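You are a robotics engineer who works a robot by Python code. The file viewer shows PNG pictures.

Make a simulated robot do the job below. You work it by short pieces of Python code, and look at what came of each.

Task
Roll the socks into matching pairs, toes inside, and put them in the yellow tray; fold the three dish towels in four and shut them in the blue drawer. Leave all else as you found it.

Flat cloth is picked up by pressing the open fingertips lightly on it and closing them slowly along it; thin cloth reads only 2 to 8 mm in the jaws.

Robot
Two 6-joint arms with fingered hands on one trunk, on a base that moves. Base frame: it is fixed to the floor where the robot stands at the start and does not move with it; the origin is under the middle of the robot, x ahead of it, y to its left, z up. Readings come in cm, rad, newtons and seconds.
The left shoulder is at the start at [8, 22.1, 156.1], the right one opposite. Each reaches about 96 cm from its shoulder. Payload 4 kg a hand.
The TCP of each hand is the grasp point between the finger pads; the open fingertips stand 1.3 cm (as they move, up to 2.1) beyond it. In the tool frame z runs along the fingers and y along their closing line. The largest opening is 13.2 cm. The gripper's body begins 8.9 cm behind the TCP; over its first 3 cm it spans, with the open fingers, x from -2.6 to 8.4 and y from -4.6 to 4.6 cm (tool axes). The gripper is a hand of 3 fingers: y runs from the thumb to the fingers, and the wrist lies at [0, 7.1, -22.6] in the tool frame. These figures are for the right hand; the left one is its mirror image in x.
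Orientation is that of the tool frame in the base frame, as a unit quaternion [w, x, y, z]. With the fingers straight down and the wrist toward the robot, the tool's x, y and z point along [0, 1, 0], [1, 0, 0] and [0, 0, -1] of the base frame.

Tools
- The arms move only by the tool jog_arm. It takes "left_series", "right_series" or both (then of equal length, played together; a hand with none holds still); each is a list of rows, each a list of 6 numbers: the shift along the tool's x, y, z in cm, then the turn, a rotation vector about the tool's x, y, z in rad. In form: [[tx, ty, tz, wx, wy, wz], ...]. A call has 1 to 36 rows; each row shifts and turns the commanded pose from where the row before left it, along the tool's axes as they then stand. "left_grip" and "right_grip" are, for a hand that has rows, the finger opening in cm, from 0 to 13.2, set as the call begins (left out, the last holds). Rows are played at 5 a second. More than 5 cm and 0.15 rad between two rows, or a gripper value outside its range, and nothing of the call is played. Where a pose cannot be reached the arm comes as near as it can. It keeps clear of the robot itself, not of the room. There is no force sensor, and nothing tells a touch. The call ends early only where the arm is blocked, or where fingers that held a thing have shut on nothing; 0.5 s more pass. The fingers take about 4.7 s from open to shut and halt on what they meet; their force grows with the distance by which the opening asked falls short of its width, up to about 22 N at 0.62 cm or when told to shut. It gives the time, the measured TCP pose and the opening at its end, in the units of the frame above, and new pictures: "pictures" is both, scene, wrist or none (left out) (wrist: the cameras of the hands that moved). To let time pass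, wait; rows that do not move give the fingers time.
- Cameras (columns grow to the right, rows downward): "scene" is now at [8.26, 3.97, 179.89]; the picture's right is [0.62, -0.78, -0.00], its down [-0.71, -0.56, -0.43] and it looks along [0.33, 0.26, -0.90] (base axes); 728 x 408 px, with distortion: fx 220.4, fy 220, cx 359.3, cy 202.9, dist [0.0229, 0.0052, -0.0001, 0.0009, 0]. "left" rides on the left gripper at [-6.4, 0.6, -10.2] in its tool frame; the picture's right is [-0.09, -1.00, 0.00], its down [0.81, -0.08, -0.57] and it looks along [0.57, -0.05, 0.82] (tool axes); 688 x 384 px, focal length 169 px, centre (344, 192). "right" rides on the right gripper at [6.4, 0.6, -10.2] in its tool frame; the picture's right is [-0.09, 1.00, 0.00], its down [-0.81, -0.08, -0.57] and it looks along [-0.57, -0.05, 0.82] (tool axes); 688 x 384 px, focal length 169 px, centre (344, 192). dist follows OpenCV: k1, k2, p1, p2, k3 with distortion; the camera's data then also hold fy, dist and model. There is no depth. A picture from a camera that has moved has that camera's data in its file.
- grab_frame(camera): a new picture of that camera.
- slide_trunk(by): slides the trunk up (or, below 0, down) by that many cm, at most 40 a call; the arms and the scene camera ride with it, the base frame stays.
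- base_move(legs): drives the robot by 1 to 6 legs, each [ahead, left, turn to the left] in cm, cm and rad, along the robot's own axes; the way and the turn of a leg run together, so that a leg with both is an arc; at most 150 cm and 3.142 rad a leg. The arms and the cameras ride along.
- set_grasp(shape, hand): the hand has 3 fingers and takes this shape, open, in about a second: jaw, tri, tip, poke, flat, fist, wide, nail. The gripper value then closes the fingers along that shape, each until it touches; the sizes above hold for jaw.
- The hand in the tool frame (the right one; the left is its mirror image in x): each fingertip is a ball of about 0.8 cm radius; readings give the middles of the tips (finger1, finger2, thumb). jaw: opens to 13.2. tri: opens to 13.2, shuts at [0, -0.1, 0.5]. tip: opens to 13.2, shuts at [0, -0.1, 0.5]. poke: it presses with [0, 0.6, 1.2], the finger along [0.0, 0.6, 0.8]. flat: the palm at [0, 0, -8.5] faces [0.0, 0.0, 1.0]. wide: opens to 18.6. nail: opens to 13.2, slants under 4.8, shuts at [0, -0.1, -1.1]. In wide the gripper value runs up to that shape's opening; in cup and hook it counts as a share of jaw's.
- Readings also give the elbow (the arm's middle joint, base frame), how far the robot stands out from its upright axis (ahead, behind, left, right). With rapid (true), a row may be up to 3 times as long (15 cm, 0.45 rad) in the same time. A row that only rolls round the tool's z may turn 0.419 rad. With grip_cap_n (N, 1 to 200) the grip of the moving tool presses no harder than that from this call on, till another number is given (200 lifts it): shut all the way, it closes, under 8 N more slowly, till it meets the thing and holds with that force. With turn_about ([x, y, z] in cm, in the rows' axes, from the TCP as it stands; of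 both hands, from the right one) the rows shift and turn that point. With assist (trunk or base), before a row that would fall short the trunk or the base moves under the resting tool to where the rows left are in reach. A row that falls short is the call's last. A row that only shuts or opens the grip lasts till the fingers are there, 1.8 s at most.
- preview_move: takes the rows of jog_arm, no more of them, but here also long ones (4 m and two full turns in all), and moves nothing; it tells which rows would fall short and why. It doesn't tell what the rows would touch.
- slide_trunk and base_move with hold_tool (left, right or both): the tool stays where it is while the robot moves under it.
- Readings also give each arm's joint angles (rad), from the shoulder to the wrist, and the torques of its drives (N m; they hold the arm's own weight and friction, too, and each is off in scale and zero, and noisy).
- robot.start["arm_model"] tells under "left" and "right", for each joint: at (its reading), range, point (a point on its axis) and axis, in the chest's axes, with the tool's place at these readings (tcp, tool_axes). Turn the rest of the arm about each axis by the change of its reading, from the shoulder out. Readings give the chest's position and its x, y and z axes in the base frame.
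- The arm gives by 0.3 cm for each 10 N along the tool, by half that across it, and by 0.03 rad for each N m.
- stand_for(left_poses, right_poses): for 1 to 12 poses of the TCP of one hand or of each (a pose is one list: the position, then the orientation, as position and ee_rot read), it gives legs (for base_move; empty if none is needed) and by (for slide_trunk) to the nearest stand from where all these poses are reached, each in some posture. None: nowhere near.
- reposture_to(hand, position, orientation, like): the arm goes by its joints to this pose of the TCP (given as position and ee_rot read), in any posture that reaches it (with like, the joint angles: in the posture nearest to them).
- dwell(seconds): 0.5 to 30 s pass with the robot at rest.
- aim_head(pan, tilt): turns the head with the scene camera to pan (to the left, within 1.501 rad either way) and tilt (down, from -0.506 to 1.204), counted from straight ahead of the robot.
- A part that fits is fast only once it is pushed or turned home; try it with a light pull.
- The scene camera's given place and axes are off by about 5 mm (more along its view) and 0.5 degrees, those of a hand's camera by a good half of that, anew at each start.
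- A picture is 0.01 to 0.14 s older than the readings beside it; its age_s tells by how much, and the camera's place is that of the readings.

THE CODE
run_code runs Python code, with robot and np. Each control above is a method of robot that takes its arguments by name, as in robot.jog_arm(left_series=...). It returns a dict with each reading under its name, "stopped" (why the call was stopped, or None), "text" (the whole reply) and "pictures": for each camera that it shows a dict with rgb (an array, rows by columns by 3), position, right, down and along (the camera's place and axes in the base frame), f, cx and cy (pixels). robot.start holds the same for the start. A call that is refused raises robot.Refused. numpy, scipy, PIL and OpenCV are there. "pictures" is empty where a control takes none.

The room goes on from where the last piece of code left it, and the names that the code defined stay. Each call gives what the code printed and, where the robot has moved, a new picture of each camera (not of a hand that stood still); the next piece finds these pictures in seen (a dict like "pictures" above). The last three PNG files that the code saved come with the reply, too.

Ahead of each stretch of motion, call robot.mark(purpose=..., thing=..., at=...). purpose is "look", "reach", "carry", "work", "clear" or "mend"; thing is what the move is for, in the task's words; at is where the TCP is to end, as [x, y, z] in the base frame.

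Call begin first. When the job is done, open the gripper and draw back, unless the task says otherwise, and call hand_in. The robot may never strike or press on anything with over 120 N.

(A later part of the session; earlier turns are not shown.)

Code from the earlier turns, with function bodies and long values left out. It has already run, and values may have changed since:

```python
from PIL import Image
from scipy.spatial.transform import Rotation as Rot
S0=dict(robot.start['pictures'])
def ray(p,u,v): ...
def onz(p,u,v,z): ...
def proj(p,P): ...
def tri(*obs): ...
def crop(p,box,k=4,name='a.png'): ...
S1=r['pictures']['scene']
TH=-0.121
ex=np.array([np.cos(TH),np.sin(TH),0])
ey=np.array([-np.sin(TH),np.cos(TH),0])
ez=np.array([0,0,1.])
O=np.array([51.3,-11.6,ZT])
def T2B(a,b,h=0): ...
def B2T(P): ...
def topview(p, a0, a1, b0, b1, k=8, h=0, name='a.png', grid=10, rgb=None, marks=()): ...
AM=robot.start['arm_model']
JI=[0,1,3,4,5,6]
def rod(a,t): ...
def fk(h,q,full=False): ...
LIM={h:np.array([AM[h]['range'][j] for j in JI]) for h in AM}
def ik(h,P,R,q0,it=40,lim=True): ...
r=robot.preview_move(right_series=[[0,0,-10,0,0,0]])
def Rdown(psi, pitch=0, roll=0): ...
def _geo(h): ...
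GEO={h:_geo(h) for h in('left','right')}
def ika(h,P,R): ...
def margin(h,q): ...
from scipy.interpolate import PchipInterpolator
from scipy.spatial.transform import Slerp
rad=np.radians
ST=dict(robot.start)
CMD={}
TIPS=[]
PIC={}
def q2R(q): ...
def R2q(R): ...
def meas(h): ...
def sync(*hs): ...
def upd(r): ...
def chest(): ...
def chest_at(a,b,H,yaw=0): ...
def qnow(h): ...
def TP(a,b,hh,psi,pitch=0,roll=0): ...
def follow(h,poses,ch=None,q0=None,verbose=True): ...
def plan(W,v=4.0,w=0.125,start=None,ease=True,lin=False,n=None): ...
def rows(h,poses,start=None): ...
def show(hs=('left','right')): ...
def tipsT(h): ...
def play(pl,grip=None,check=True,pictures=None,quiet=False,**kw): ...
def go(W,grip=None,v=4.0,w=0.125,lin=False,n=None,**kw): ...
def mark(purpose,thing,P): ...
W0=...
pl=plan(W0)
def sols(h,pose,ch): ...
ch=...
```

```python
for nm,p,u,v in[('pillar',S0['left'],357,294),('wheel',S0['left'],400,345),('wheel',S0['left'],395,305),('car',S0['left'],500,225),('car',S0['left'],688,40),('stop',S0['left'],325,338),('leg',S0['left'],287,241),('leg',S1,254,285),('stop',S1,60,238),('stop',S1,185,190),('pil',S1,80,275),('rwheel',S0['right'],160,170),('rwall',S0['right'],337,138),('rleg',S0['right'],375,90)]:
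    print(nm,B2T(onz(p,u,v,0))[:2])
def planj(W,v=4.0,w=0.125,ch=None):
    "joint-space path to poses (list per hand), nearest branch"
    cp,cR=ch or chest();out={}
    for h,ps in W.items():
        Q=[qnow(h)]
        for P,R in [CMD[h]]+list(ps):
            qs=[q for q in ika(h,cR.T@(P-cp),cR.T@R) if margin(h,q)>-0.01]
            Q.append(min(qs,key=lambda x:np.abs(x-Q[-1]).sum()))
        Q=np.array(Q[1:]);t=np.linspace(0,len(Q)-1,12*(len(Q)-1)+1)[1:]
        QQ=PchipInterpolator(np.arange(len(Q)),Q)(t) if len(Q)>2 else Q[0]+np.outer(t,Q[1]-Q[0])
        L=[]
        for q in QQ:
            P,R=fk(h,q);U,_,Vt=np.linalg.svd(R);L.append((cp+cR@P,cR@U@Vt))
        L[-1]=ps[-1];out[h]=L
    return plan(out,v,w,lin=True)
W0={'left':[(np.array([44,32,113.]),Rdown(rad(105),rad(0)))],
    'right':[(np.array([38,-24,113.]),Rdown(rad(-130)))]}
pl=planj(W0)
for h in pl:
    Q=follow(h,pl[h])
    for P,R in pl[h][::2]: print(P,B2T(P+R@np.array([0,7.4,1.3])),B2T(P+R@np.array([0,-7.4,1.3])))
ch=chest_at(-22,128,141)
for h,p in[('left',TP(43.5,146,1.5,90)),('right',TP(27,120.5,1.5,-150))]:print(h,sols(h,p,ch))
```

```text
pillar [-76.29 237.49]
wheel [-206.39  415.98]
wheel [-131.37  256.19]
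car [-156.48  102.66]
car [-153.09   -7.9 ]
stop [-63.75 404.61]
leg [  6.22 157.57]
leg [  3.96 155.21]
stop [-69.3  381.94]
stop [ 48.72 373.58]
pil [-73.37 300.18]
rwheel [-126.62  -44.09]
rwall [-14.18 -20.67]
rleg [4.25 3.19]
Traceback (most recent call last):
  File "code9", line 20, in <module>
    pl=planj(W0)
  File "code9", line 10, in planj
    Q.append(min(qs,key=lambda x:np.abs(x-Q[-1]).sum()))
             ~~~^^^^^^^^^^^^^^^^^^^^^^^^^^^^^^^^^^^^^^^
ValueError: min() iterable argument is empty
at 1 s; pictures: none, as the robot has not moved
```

```python
W0={'left':[(np.array([43,30,112.]),Rdown(rad(125),rad(0)))],
    'right':[(np.array([38,-22,112.]),Rdown(rad(-130)))]}
for h in W0:print(sols(h,W0[h][0],chest()))
pl=planj(W0)
for h in pl:
    Q=follow(h,pl[h])
    for P,R in pl[h][::2]: print(P,B2T(P+R@np.array([0,7.4,1.3])),B2T(P+R@np.array([0,-7.4,1.3])))
ch=chest_at(-22,128,141)
for h,p in[('left',TP(43.5,146,1.5,90)),('right',TP(27,120.5,1.5,-150))]:print(h,sols(h,p,ch))
```

```text
[array([ 0.42, -0.01,  2.18,  0.73, -1.9 ,  2.11]), array([ 0.42, -0.01,  2.18, -2.41,  1.9 , -1.04])]
[array([ 0.21, -0.22,  2.38,  0.62, -1.74,  2.3 ]), array([ 0.21, -0.22,  2.38, -2.53,  1.74, -0.84])]
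left n 21 margins [1.45 1.14 0.39 2.13 0.03 0.9 ] maxstep 0.13 end [ 0.42 -0.01  2.18  0.73 -1.9   2.11] min|q6| 1.90
[39.57 30.28 83.8 ] [-9.39 41.48  0.16] [-23.96  38.9   -0.16]
[41.99 31.53 85.87] [-7.52 44.57  2.98] [-21.15  39.1    1.19]
[43.88 32.74 88.29] [-6.57 47.43  6.09] [-18.53  39.3    2.96]
[45.22 33.79 90.97] [-6.53 49.88  9.31] [-16.15  39.44   5.13]
[46.02 34.58 93.83] [-7.29 51.73 12.51] [-14.02  39.47   7.68]
[46.32 34.99 96.8 ] [-8.69 52.81 15.56] [-12.2   39.32  10.58]
[46.16 34.88 99.82] [-10.53  52.96  18.38] [-10.73  38.89  13.8 ]
[ 45.68  34.28 102.9 ] [-12.57  52.21  21.01] [-9.58 38.2  17.28]
[ 44.95  33.16 106.07] [-14.64  50.58  23.55] [-8.76 37.24 21.04]
[ 43.98  31.54 109.39] [-16.65  48.14  26.14] [-8.29 35.97 25.05]
[ 43.  30. 112.] [-18.21  45.8   28.2 ] [-8.32 34.79 28.2 ]
right n 21 margins [1.53 0.93 0.18 2.25 0.01 0.7 ] maxstep 0.10 end [ 0.21 -0.22  2.38  0.62 -1.74  2.3 ] min|q6| 1.74
[41.4  -7.81 86.3 ] [-2.88  3.08  2.64] [-17.64   2.04   2.36]
[43.16 -9.88 88.03] [-0.87 -0.32  4.95] [-15.48   1.63   3.53]
[ 44.39 -12.1   90.06] [ 0.24 -3.95  7.48] [-13.49   1.02   5.07]
[ 45.07 -14.35  92.33] [ 0.42 -7.59 10.16] [-11.73   0.23   6.96]
[ 45.19 -16.52  94.81] [ -0.32 -11.06  12.91] [-10.22  -0.7    9.21]
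[ 44.77 -18.48  97.46] [ -1.94 -14.11  15.63] [-9.02 -1.7  11.79]
[ 43.85 -20.06 100.25] [ -4.29 -16.5   18.29] [-8.19 -2.68 14.69]
[ 42.59 -21.23 103.15] [ -7.13 -18.11  20.88] [-7.67 -3.62 17.88]
[ 41.08 -21.93 106.2 ] [-10.27 -18.87  23.45] [-7.46 -4.49 21.37]
[ 39.39 -22.14 109.42] [-13.51 -18.75  26.09] [-7.56 -5.23 25.16]
[ 38. -22. 112.] [-15.99 -18.13  28.2 ] [-7.91 -5.73 28.2 ]
left [array([ 0.05,  0.58,  0.94,  0.7 , -1.57,  1.5 ]), array([ 0.05,  0.58,  0.94, -2.44,  1.57, -1.64])]
right [array([-0.31, -0.03,  1.8 ,  0.16, -1.09,  2.9 ])]
at 1 s; pictures: none, as the robot has not moved
```

```python
W0={'left':[(np.array([43,33,112.]),Rdown(rad(125)))],
    'right':[(np.array([39,-4,112.]),Rdown(rad(-125)))]}
pl=planj(W0)
mn=[min(B2T(P+R@np.array(t))[1] for t in([0,8.4,1.3],[0,12,-22.6],[9,0,-10])) for P,R in pl['right']];print(min(mn))
for h in pl: follow(h,pl[h])
assert min(mn)>-12
mark('reach','black sock',T2B(43.5,146,1.5))
r=play(pl,grip={'left':8,'right':8})
def base_T():
    x,y,hd=ST['robot x, y, heading'];p=B2T([x,y,0]);return p[0],p[1],hd-TH
def drive(a,b,yaw=0,**kw):
    x,y,hd=ST['robot x, y, heading'];d=T2B(a,b)[:2]-np.array([x,y]);dth=TH+yaw-hd
    # arc: chord is turned by half the turn
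    ang=hd+dth/2;c,s=np.cos(ang),np.sin(ang);k=1 if abs(dth)<1e-3 else (dth/2)/np.sin(dth/2)
    r=upd(robot.base_move(legs=[[float(k*(c*d[0]+s*d[1])),float(k*(-s*d[0]+c*d[1])),float(dth)]],**kw));sync();print('base',np.round(base_T(),3));return r
def trunk(by,**kw):
    r=upd(robot.slide_trunk(by=float(by),**kw));sync();print('chest',ST['chest position']);return r
r=drive(-23,126)
r=upd(robot.aim_head(pan=0.0,tilt=1.1));print(r['text'])
```

```text
-6.175810555452966
left n 21 margins [1.37 1.17 0.43 2.11 0.03 0.95] maxstep 0.12 end [ 0.49  0.02  2.14  0.76 -1.94  2.05] min|q6| 1.94
right n 21 margins [1.44 1.03 0.27 2.53 0.02 0.29] maxstep 0.12 end [-0.43 -0.12  2.29  0.33 -1.54  2.71] min|q6| 1.54
left T [-13.74  43.25  29.6 ] err [-0.12 -0.01  0.1 ] rot 0.005 open 8.06 tips h [28.97 28.99 29.2 ]
right T [-13.22   5.95  29.52] err [-0.11 -0.1   0.02] rot 0.004 open 8.03 tips h [28.98 28.94 29.14]
base [-22.16 127.19  -0.01]
clock: 15.2
left_position: [91.8, 144.24, 112.09]
left_ee_rot: [0.0, -0.234, 0.972, 0.002]
left_opening: 8.06
left_shape: jaw
left_fingertips: [[-1.16, 4.83, 0.65], [1.19, 4.7, 0.63], [0.01, -4.86, 0.38]]
left_joint angles: [0.496, 0.017, 0.0, 2.152, 0.756, -1.951, 2.053]
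left_joint torques: [0.49, 9.29, 0.35, 6.04, 0.44, 0.23, 0.07]
left_elbow: [59.9, 139.7, 118.7]
right_position: [82.88, 108.01, 112.05]
right_ee_rot: [-0.001, 0.932, -0.363, 0.0]
right_opening: 8.03
right_shape: jaw
right_fingertips: [[1.17, 4.8, 0.52], [-1.26, 4.77, 0.56], [0.04, -4.92, 0.4]]
right_joint angles: [-0.424, -0.129, 0.0, 2.302, 0.337, -1.548, 2.707]
right_joint torques: [-1.04, 6.33, -0.59, 6.19, 0.19, 0.64, -0.05]
right_elbow: [48.8, 94.0, 118.4]
trunk travel left (down, up): [-81.3, 2.7]
robot x, y, heading: [44.65, 117.35, -0.135]
stands out: [50.0, 29.0, 45.0, 32.0]
chest position: [45.14, 117.34, 156.08]
chest axes: [[0.991, -0.1338, -0.0015], [0.1338, 0.991, -0.0005], [0.0015, 0.0003, 1.0]]
head pan, tilt: [-0.002, 1.1]
at 15 s; pictures: scene, right, left
```

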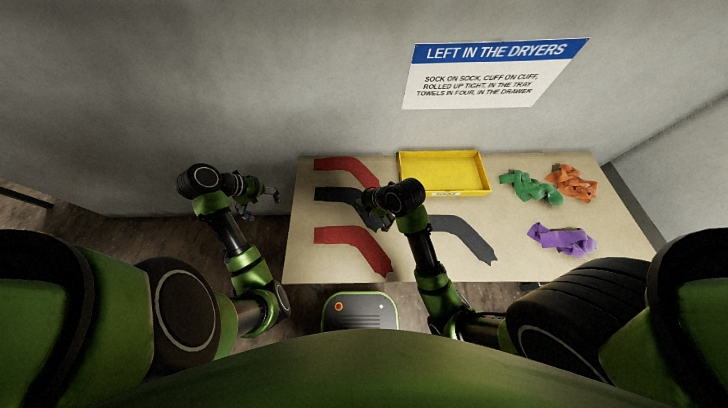

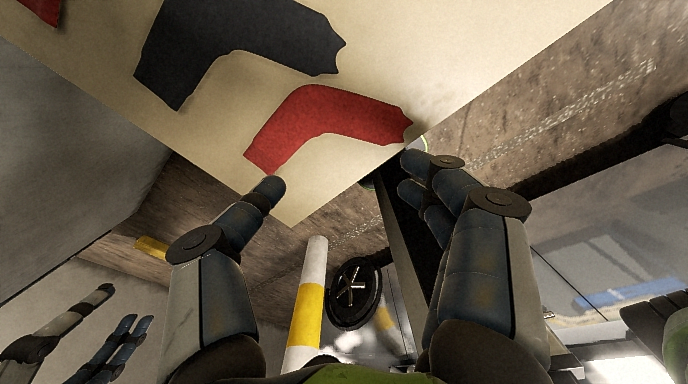

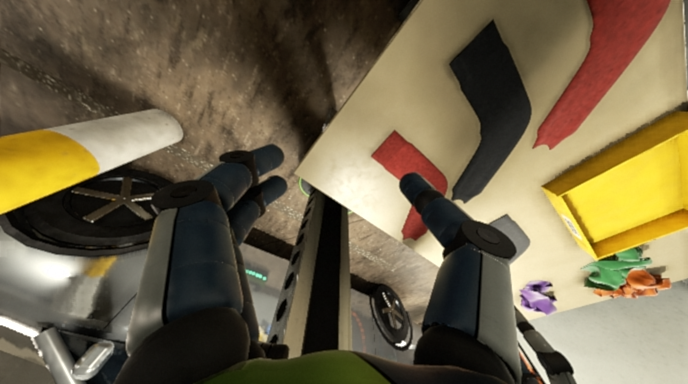

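```python
PIC.update(seen);P1=dict(seen)
for c in('scene','right','left'):
    topview(P1[c],-5,72,105,168,7,name=c[0]+'.png')
ims=[Image.open(c+'.png') for c in 'srl'];W_=Image.new('RGB',(sum(i.width for i in ims),ims[0].height))
x=0
for i in ims:W_.paste(i,(x,0));x+=i.width
W_.save('a.png')
crop(P1['right'],(110,0,440,230),4,'b.png');crop(P1['left'],(280,0,610,240),4,'c.png')
```

```text
at 15 s; pictures: a.png, b.png, c.png
```

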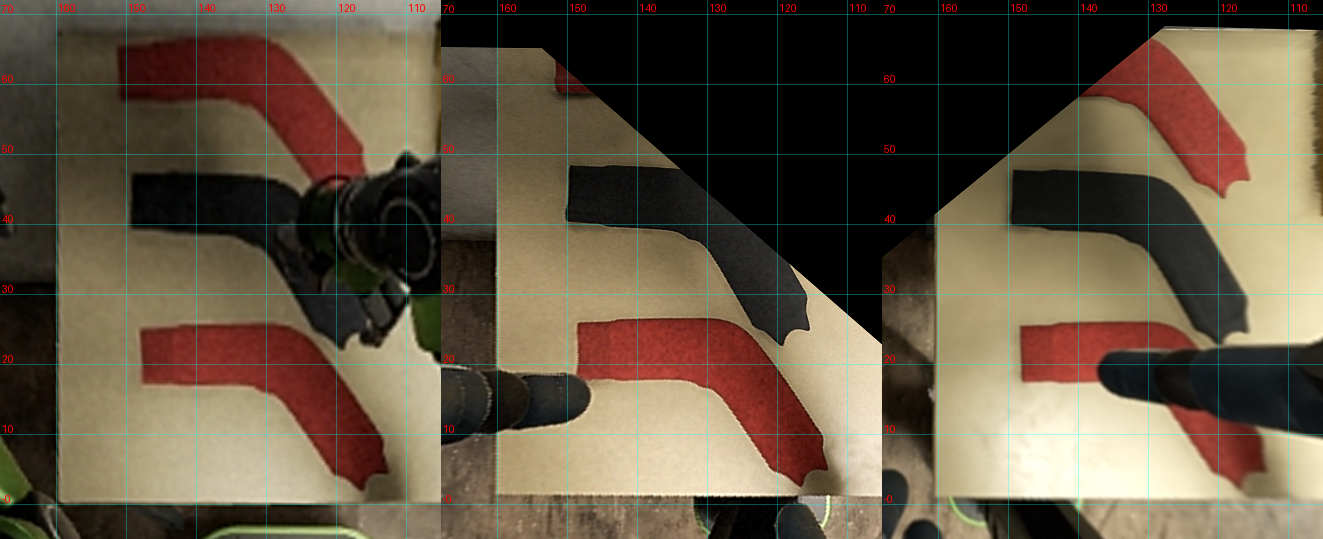

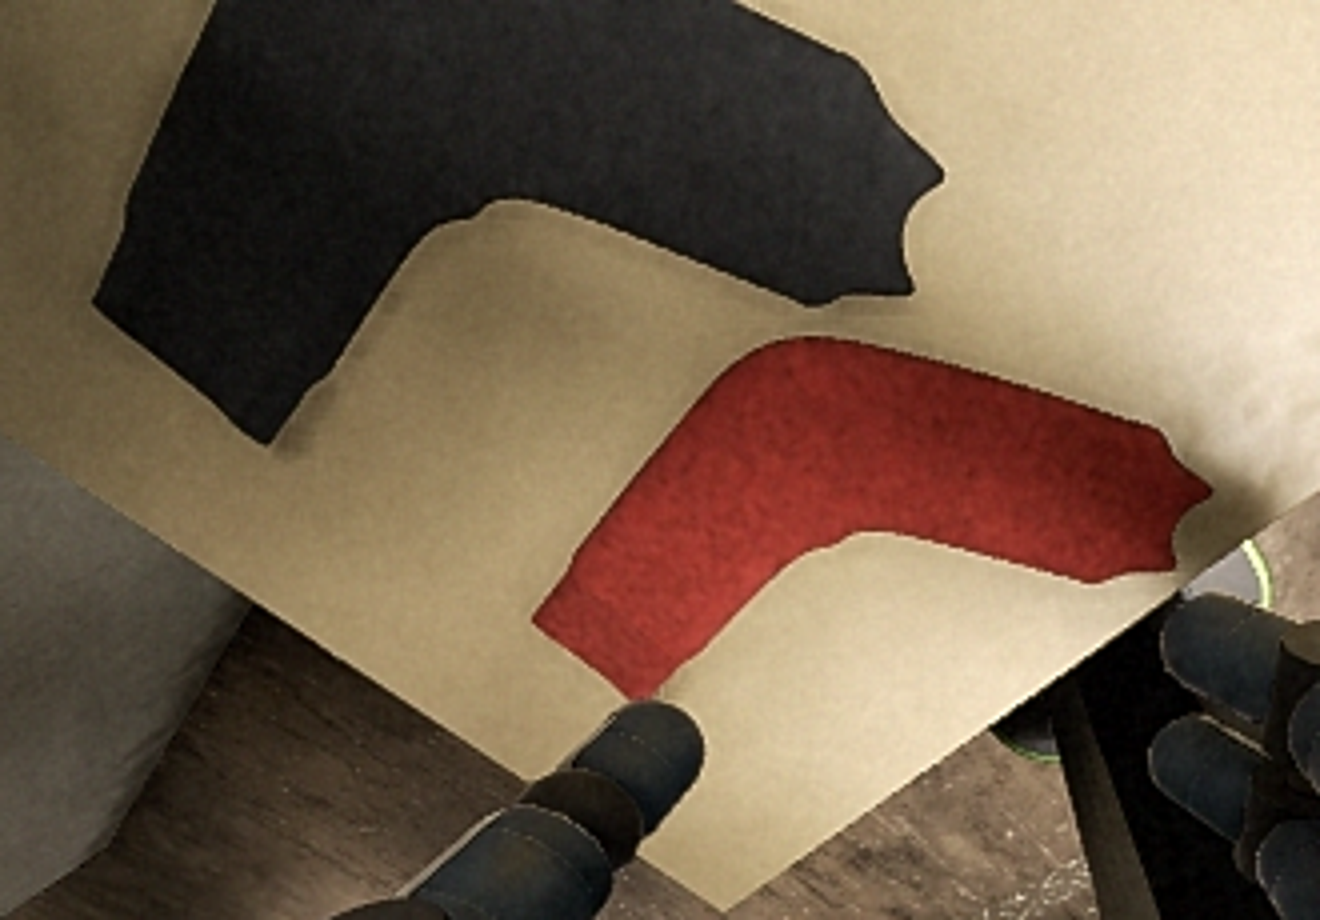

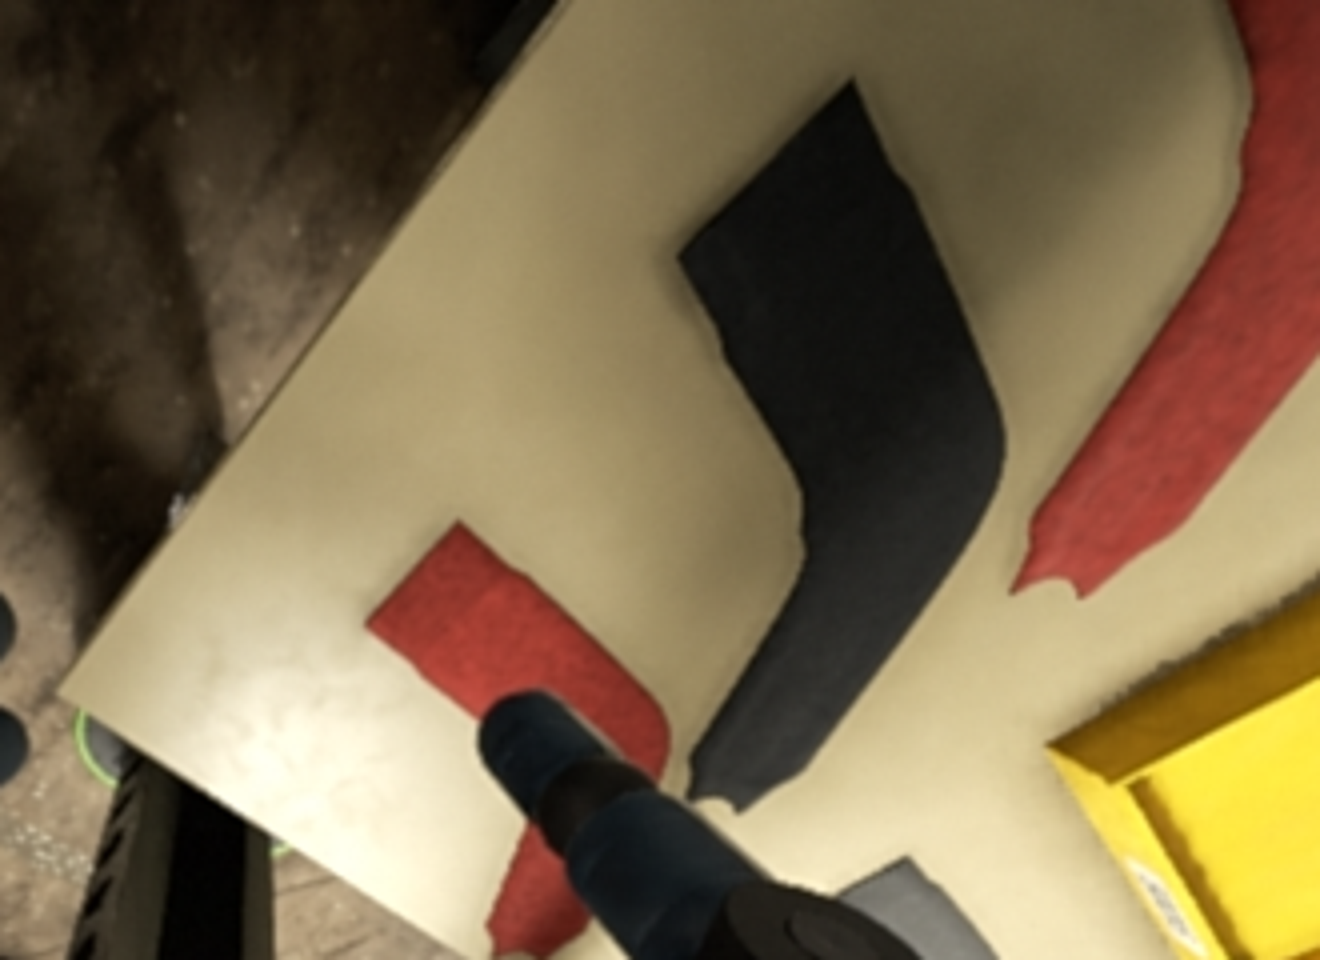

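```python
R_=lambda x,y:(P1['right'],110+x/4-.5,y/4-.5);L_=lambda x,y:(P1['left'],280+x/4-.5,y/4-.5)
for nm,a,b in[('blk cuff far',(93,301),(853,78)),('blk cuff near',(267,445),(679,257)),('red cuff far',(533,620),(459,521)),('corner',(724,911),(64,692)),('toe1',(913,291),(688,800)),('toe2',(944,176),(738,813))]:
    X,e=tri(R_(*a),L_(*b));print(nm,B2T(X),np.round(e,2))
for t in TIPS: print(t[0],t[2],t[3][:,2])
```

```text
blk cuff far [ 47.95 149.18   0.16] [0.25 0.25]
blk cuff near [ 39.95 149.52   0.5 ] [0.22 0.22]
red cuff far [ 25.59 148.2    0.14] [0.19 0.19]
corner [  1.47 159.99  -0.01] [0.03 0.03]
toe1 [ 22.7  119.24  -0.55] [0.05 0.05]
toe2 [ 24.66 115.39  -0.35] [0.18 0.18]
left 8.06 [0.65 0.63 0.38]
right 8.03 [0.52 0.56 0.4 ]
left 8.06 [0.65 0.63 0.38]
right 8.03 [0.52 0.56 0.4 ]
left 8.06 [0.65 0.63 0.38]
right 8.03 [0.52 0.56 0.4 ]
at 15 s; pictures: none, as the robot has not moved
```

```python
mark('reach','black sock',T2B(43.9,145.5,1.5))
trunk(-14)
pl=plan({'left':[TP(43.9,146.5,6,92),TP(43.9,145.5,2.3,89)],'right':[TP(28.6,120,6,-146),TP(29,120.5,2.3,-149)]},v=[4,1.8])
for h in pl:follow(h,pl[h])
r=play(pl,grip={'left':4,'right':4})
print(r['left_fingertips'],r['right_fingertips'],r['left_joint torques'],r['right_joint torques'],r['chest position'])
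```

```text
chest [45.16, 117.34, 142.11]
left n 13 margins [1.43 1.21 0.48 2.12 0.09 0.95] maxstep 0.13 end [ 0.07  0.58  0.93  0.7  -1.58  1.48] min|q6| 1.58
right n 13 margins [1.46 1.04 0.3  2.52 0.48 0.12] maxstep 0.06 end [-0.32  0.03  1.73  0.17 -1.08  2.88] min|q6| 1.08
left T [ 43.97 145.43   2.24] err [ 0.06 -0.08 -0.06] rot 0.005 open 3.93 tips h [1.79 1.81 1.78]
right T [ 28.9  120.48   2.23] err [-0.1  -0.01 -0.07] rot 0.004 open 3.98 tips h [1.68 1.74 1.8 ]
[[-1.26, 2.71, 0.46], [1.16, 2.82, 0.44], [-0.05, -2.91, 0.45]] [[1.22, 2.82, 0.55], [-1.19, 2.77, 0.48], [0.0, -2.89, 0.43]] [0.42, 19.94, 0.34, 6.26, 0.59, -0.01, 0.01] [-1.01, 9.26, -0.59, 6.8, 0.01, 0.73, -0.03] [45.29, 117.29, 142.1]
at 21 s; pictures: scene, right, left
```

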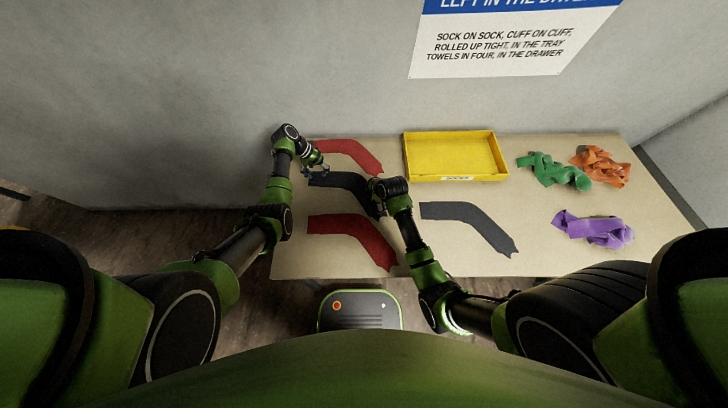

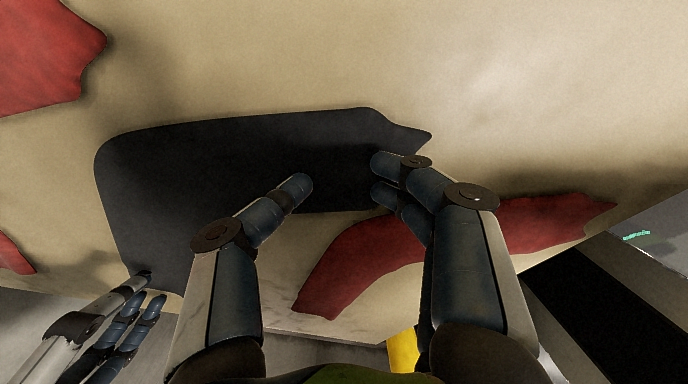

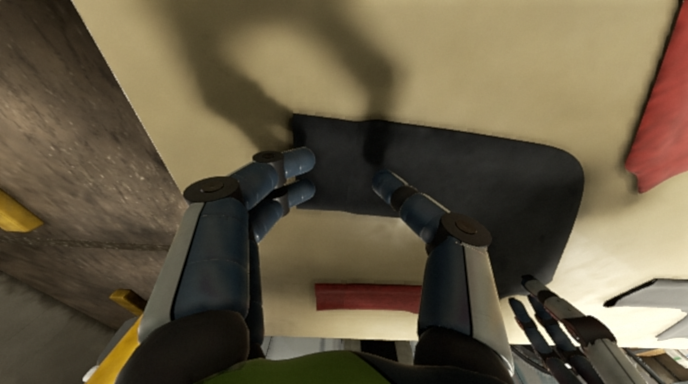

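```python
def shift(h,d,base=None):
    P,R=base or CMD[h];return (P+d[0]*ex+d[1]*ey+d[2]*ez,R)
def tq(h): return np.array(ST[h+'_joint torques'])[JI]
for hh in (1.7,1.4,1.15):
    W={h:[shift(h,[0,0,hh-B2T(CMD[h][0])[2]])] for h in('left','right')}
    r=go(W,v=0.4,quiet=True)
    for h in W: print(hh,h,B2T(meas(h)[0]),np.array(ST[h+'_fingertips'])[:,2],tq(h),ST[h+'_opening'])
    if all(B2T(meas(h)[0])[2]-hh>0.08 for h in W):break
```

```text
1.7 left [ 43.97 145.46   1.66] [0.46 0.44 0.45] [ 0.81 20.32  6.1   0.48 -0.02  0.05] 3.93
1.7 right [ 28.94 120.51   1.6 ] [0.55 0.48 0.43] [-1.17  9.26  6.68  0.09  0.74 -0.05] 3.98
1.4 left [ 43.99 145.4    1.34] [0.49 0.44 0.45] [ 0.48 19.97  6.08  0.53 -0.06  0.06] 3.93
1.4 right [ 28.93 120.54   1.33] [0.55 0.48 0.43] [-0.32  9.24  7.    0.17  0.72 -0.1 ] 3.98
1.15 left [ 43.99 145.42   1.12] [0.51 0.49 0.45] [ 0.7  19.62  5.66  0.43  0.07  0.01] 3.95
1.15 right [ 28.9  120.52   1.13] [0.55 0.48 0.43] [-0.98  9.03  6.16  0.08  0.61 -0.06] 3.98
at 23 s; pictures: scene, right, left
```

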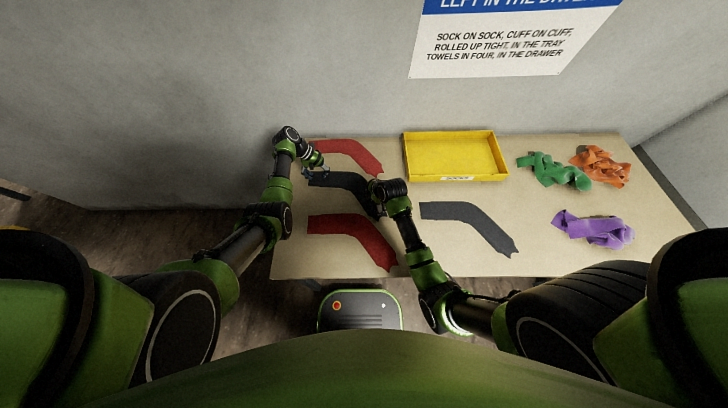

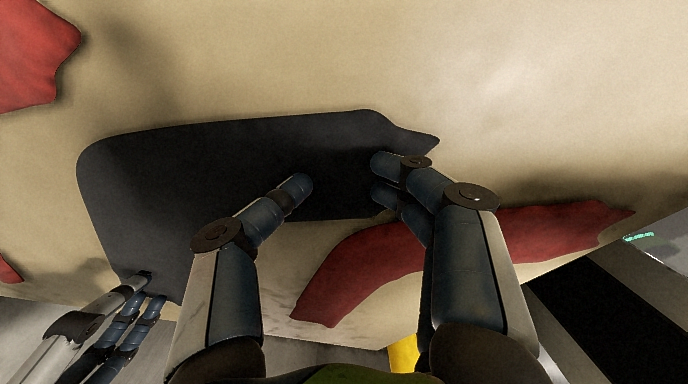

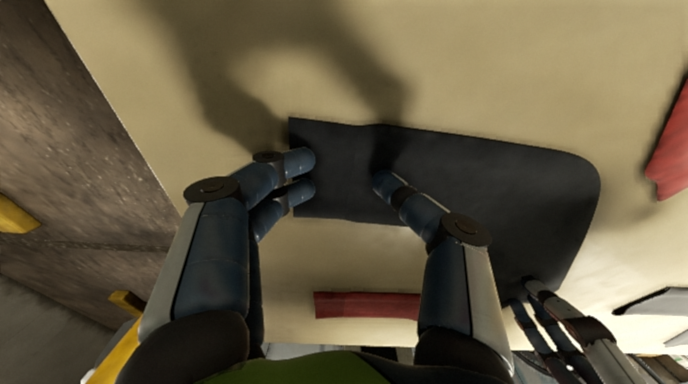

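```python
for hh in (0.9,):
    W={h:[shift(h,[0,0,hh-B2T(CMD[h][0])[2]])] for h in('left','right')}
    r=go(W,v=0.4,quiet=True)
    for h in W: print(hh,h,B2T(meas(h)[0]),np.array(ST[h+'_fingertips'])[:,2],tq(h),ST[h+'_opening'])
```

```text
0.9 left [ 43.98 145.41   1.08] [0.51 0.55 0.45] [ 1.16 18.19  4.77  0.22  0.05  0.  ] 3.98
0.9 right [ 28.9  120.52   1.08] [0.55 0.48 0.43] [-1.39  6.93  4.    0.24  0.29 -0.01] 4.0
at 23 s; pictures: scene
```

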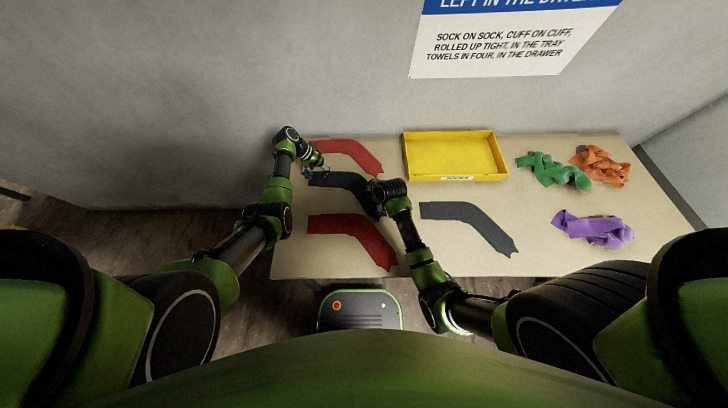

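```python
def tool(h,d,rv=(0,0,0),base=None):
    P,R=base or CMD[h];return (P+R@np.array(d,float),R@Rot.from_rotvec(rv).as_matrix())
def hold(pl,n): return {h:list(p)+[p[-1]]*n for h,p in pl.items()}
mark('work','black sock',CMD['left'])
pl=plan({h:[tool(h,[0,-1.6,0])] for h in('left','right')},n=7,ease=False)
r=play(hold(pl,2),grip={'left':0,'right':0})
for h in pl:print(ST[h+'_fingertips'],tq(h))
```

```text
left T [ 43.99 143.86   1.21] err [ 0.11 -0.05  0.31] rot 0.008 open 0.0 tips h [0.66 0.62 0.7 ]
right T [ 30.37 121.33   1.17] err [-0.    0.01  0.27] rot 0.006 open 0.0 tips h [0.56 0.5  0.66]
[[-1.23, 0.5, 0.56], [1.2, 0.61, 0.59], [0.04, -0.93, 0.51]] [-0.3  15.78  3.6   0.34 -0.01  0.05]
[[1.11, 0.7, 0.61], [-1.12, 0.79, 0.66], [-0.07, -0.78, 0.51]] [-0.98  7.63  3.91 -0.1   0.42 -0.03]
at 26 s; pictures: scene, right, left
```

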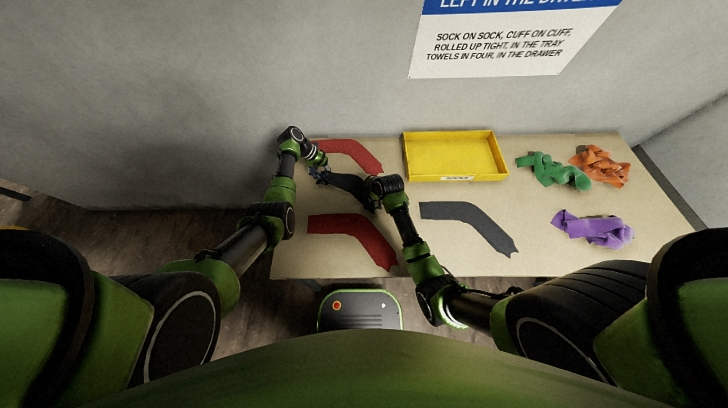

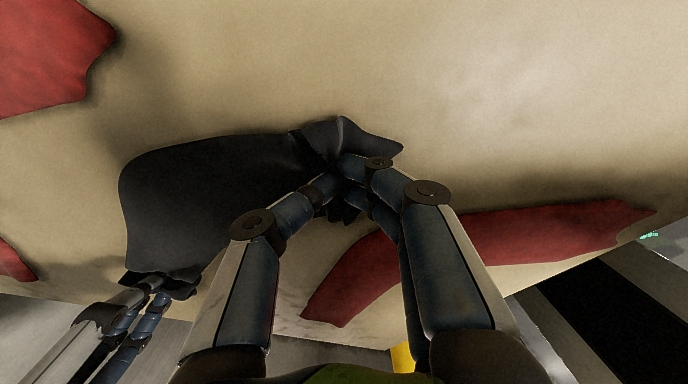

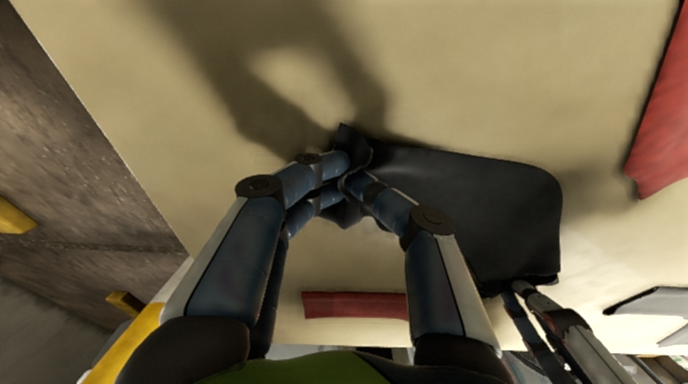

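```python
P2=dict(seen)
topview(P2['scene'],0,40,62,110,20,name='a.png',grid=5)
mark('carry','black sock',T2B(27,96,1.5))
r=go({'left':[shift('left',[-0.5,0,4]),shift('left',[-12,0,15])],'right':[shift('right',[-0.5,0,4]),shift('right',[-12,0,15])]},v=[1.5,3])
```

```text
right n 9 margins [ 1.41  1.03  0.27  2.7   0.52 -0.06] maxstep 0.12 end [-0.46 -0.12  2.3   0.06 -1.48  3.06] min|q6| 1.05
Traceback (most recent call last):
  File "code18", line 4, in <module>
    r=go({'left':[shift('left',[-0.5,0,4]),shift('left',[-12,0,15])],'right':[shift('right',[-0.5,0,4]),shift('right',[-12,0,15])]},v=[1.5,3])
  File "code8", line 88, in go
    def go(W,grip=None,v=4.0,w=0.125,lin=False,n=None,**kw): return play(plan(W,v,w,lin=lin,n=n),grip,**kw)
                                                                    ~~~~^^^^^^^^^^^^^^^^^^^^^^^^^^^^^^^^^^^
  File "code8", line 75, in play
    follow(h,pl[h]);raise RuntimeError('path not reachable '+h)
                    ^^^^^^^^^^^^^^^^^^^^^^^^^^^^^^^^^^^^^^^^^^^
RuntimeError: path not reachable right
at 26 s; pictures: a.png
```

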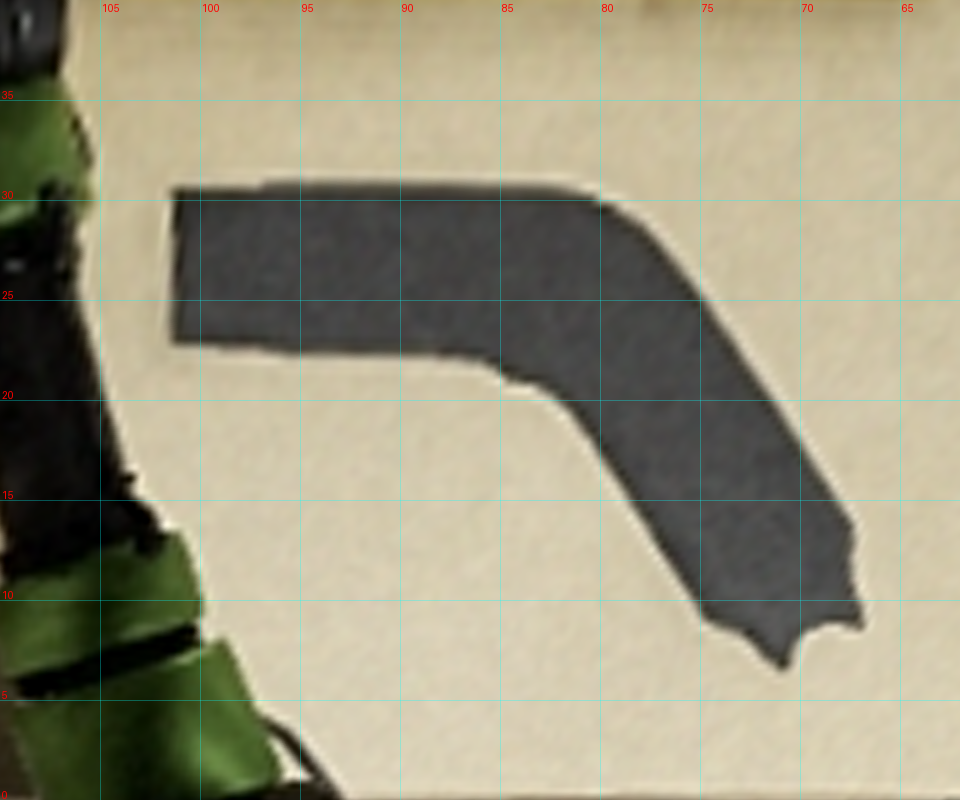

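```python
G0={h:CMD[h] for h in CMD}
r=go({h:[shift(h,[-0.5,-0.3,4]),shift(h,[-12,-10,15])] for h in('left','right')},v=[1.5,3])
```

```text
left T [ 31.9  133.8   15.86] err [ 0.02 -0.1  -0.04] rot 0.006 open 0.0 tips h [15.45 15.42 15.44]
right T [ 18.3  111.28  15.81] err [-0.07 -0.03 -0.09] rot 0.005 open 0.0 tips h [15.3  15.31 15.36]
at 29 s; pictures: scene, right, left
```

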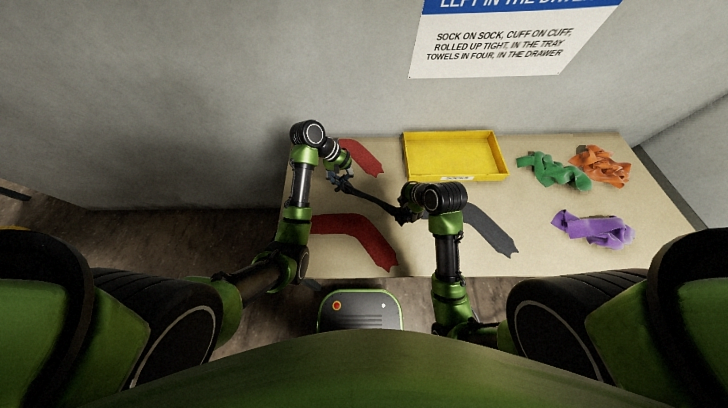

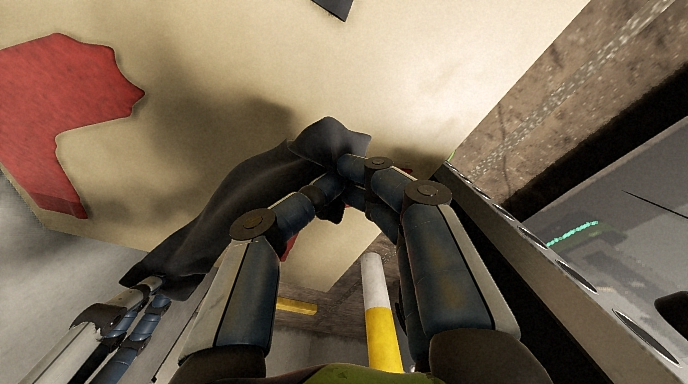

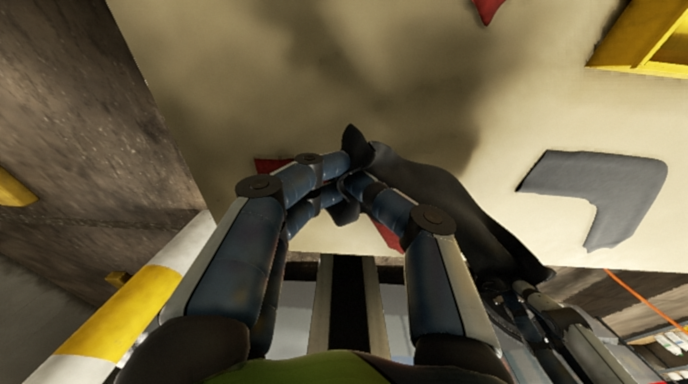

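```python
show();print(base_T(),ST['clock'])
P3=dict(seen)
crop(P3['right'],(100,80,420,320),4,'a.png');crop(P3['left'],(300,100,620,340),4,'b.png');crop(P3['scene'],(300,140,460,260),8,'c.png')
```

```text
left T [ 31.9  133.8   15.86] err [ 0.02 -0.1  -0.04] rot 0.006 open 0.0 tips h [15.45 15.42 15.44]
right T [ 18.3  111.28  15.81] err [-0.07 -0.03 -0.09] rot 0.005 open 0.0 tips h [15.3  15.31 15.36]
(np.float64(-22.166282105012453), np.float64(127.20448473871117), -0.014000000000000012) 28.9
at 29 s; pictures: a.png, b.png, c.png
```

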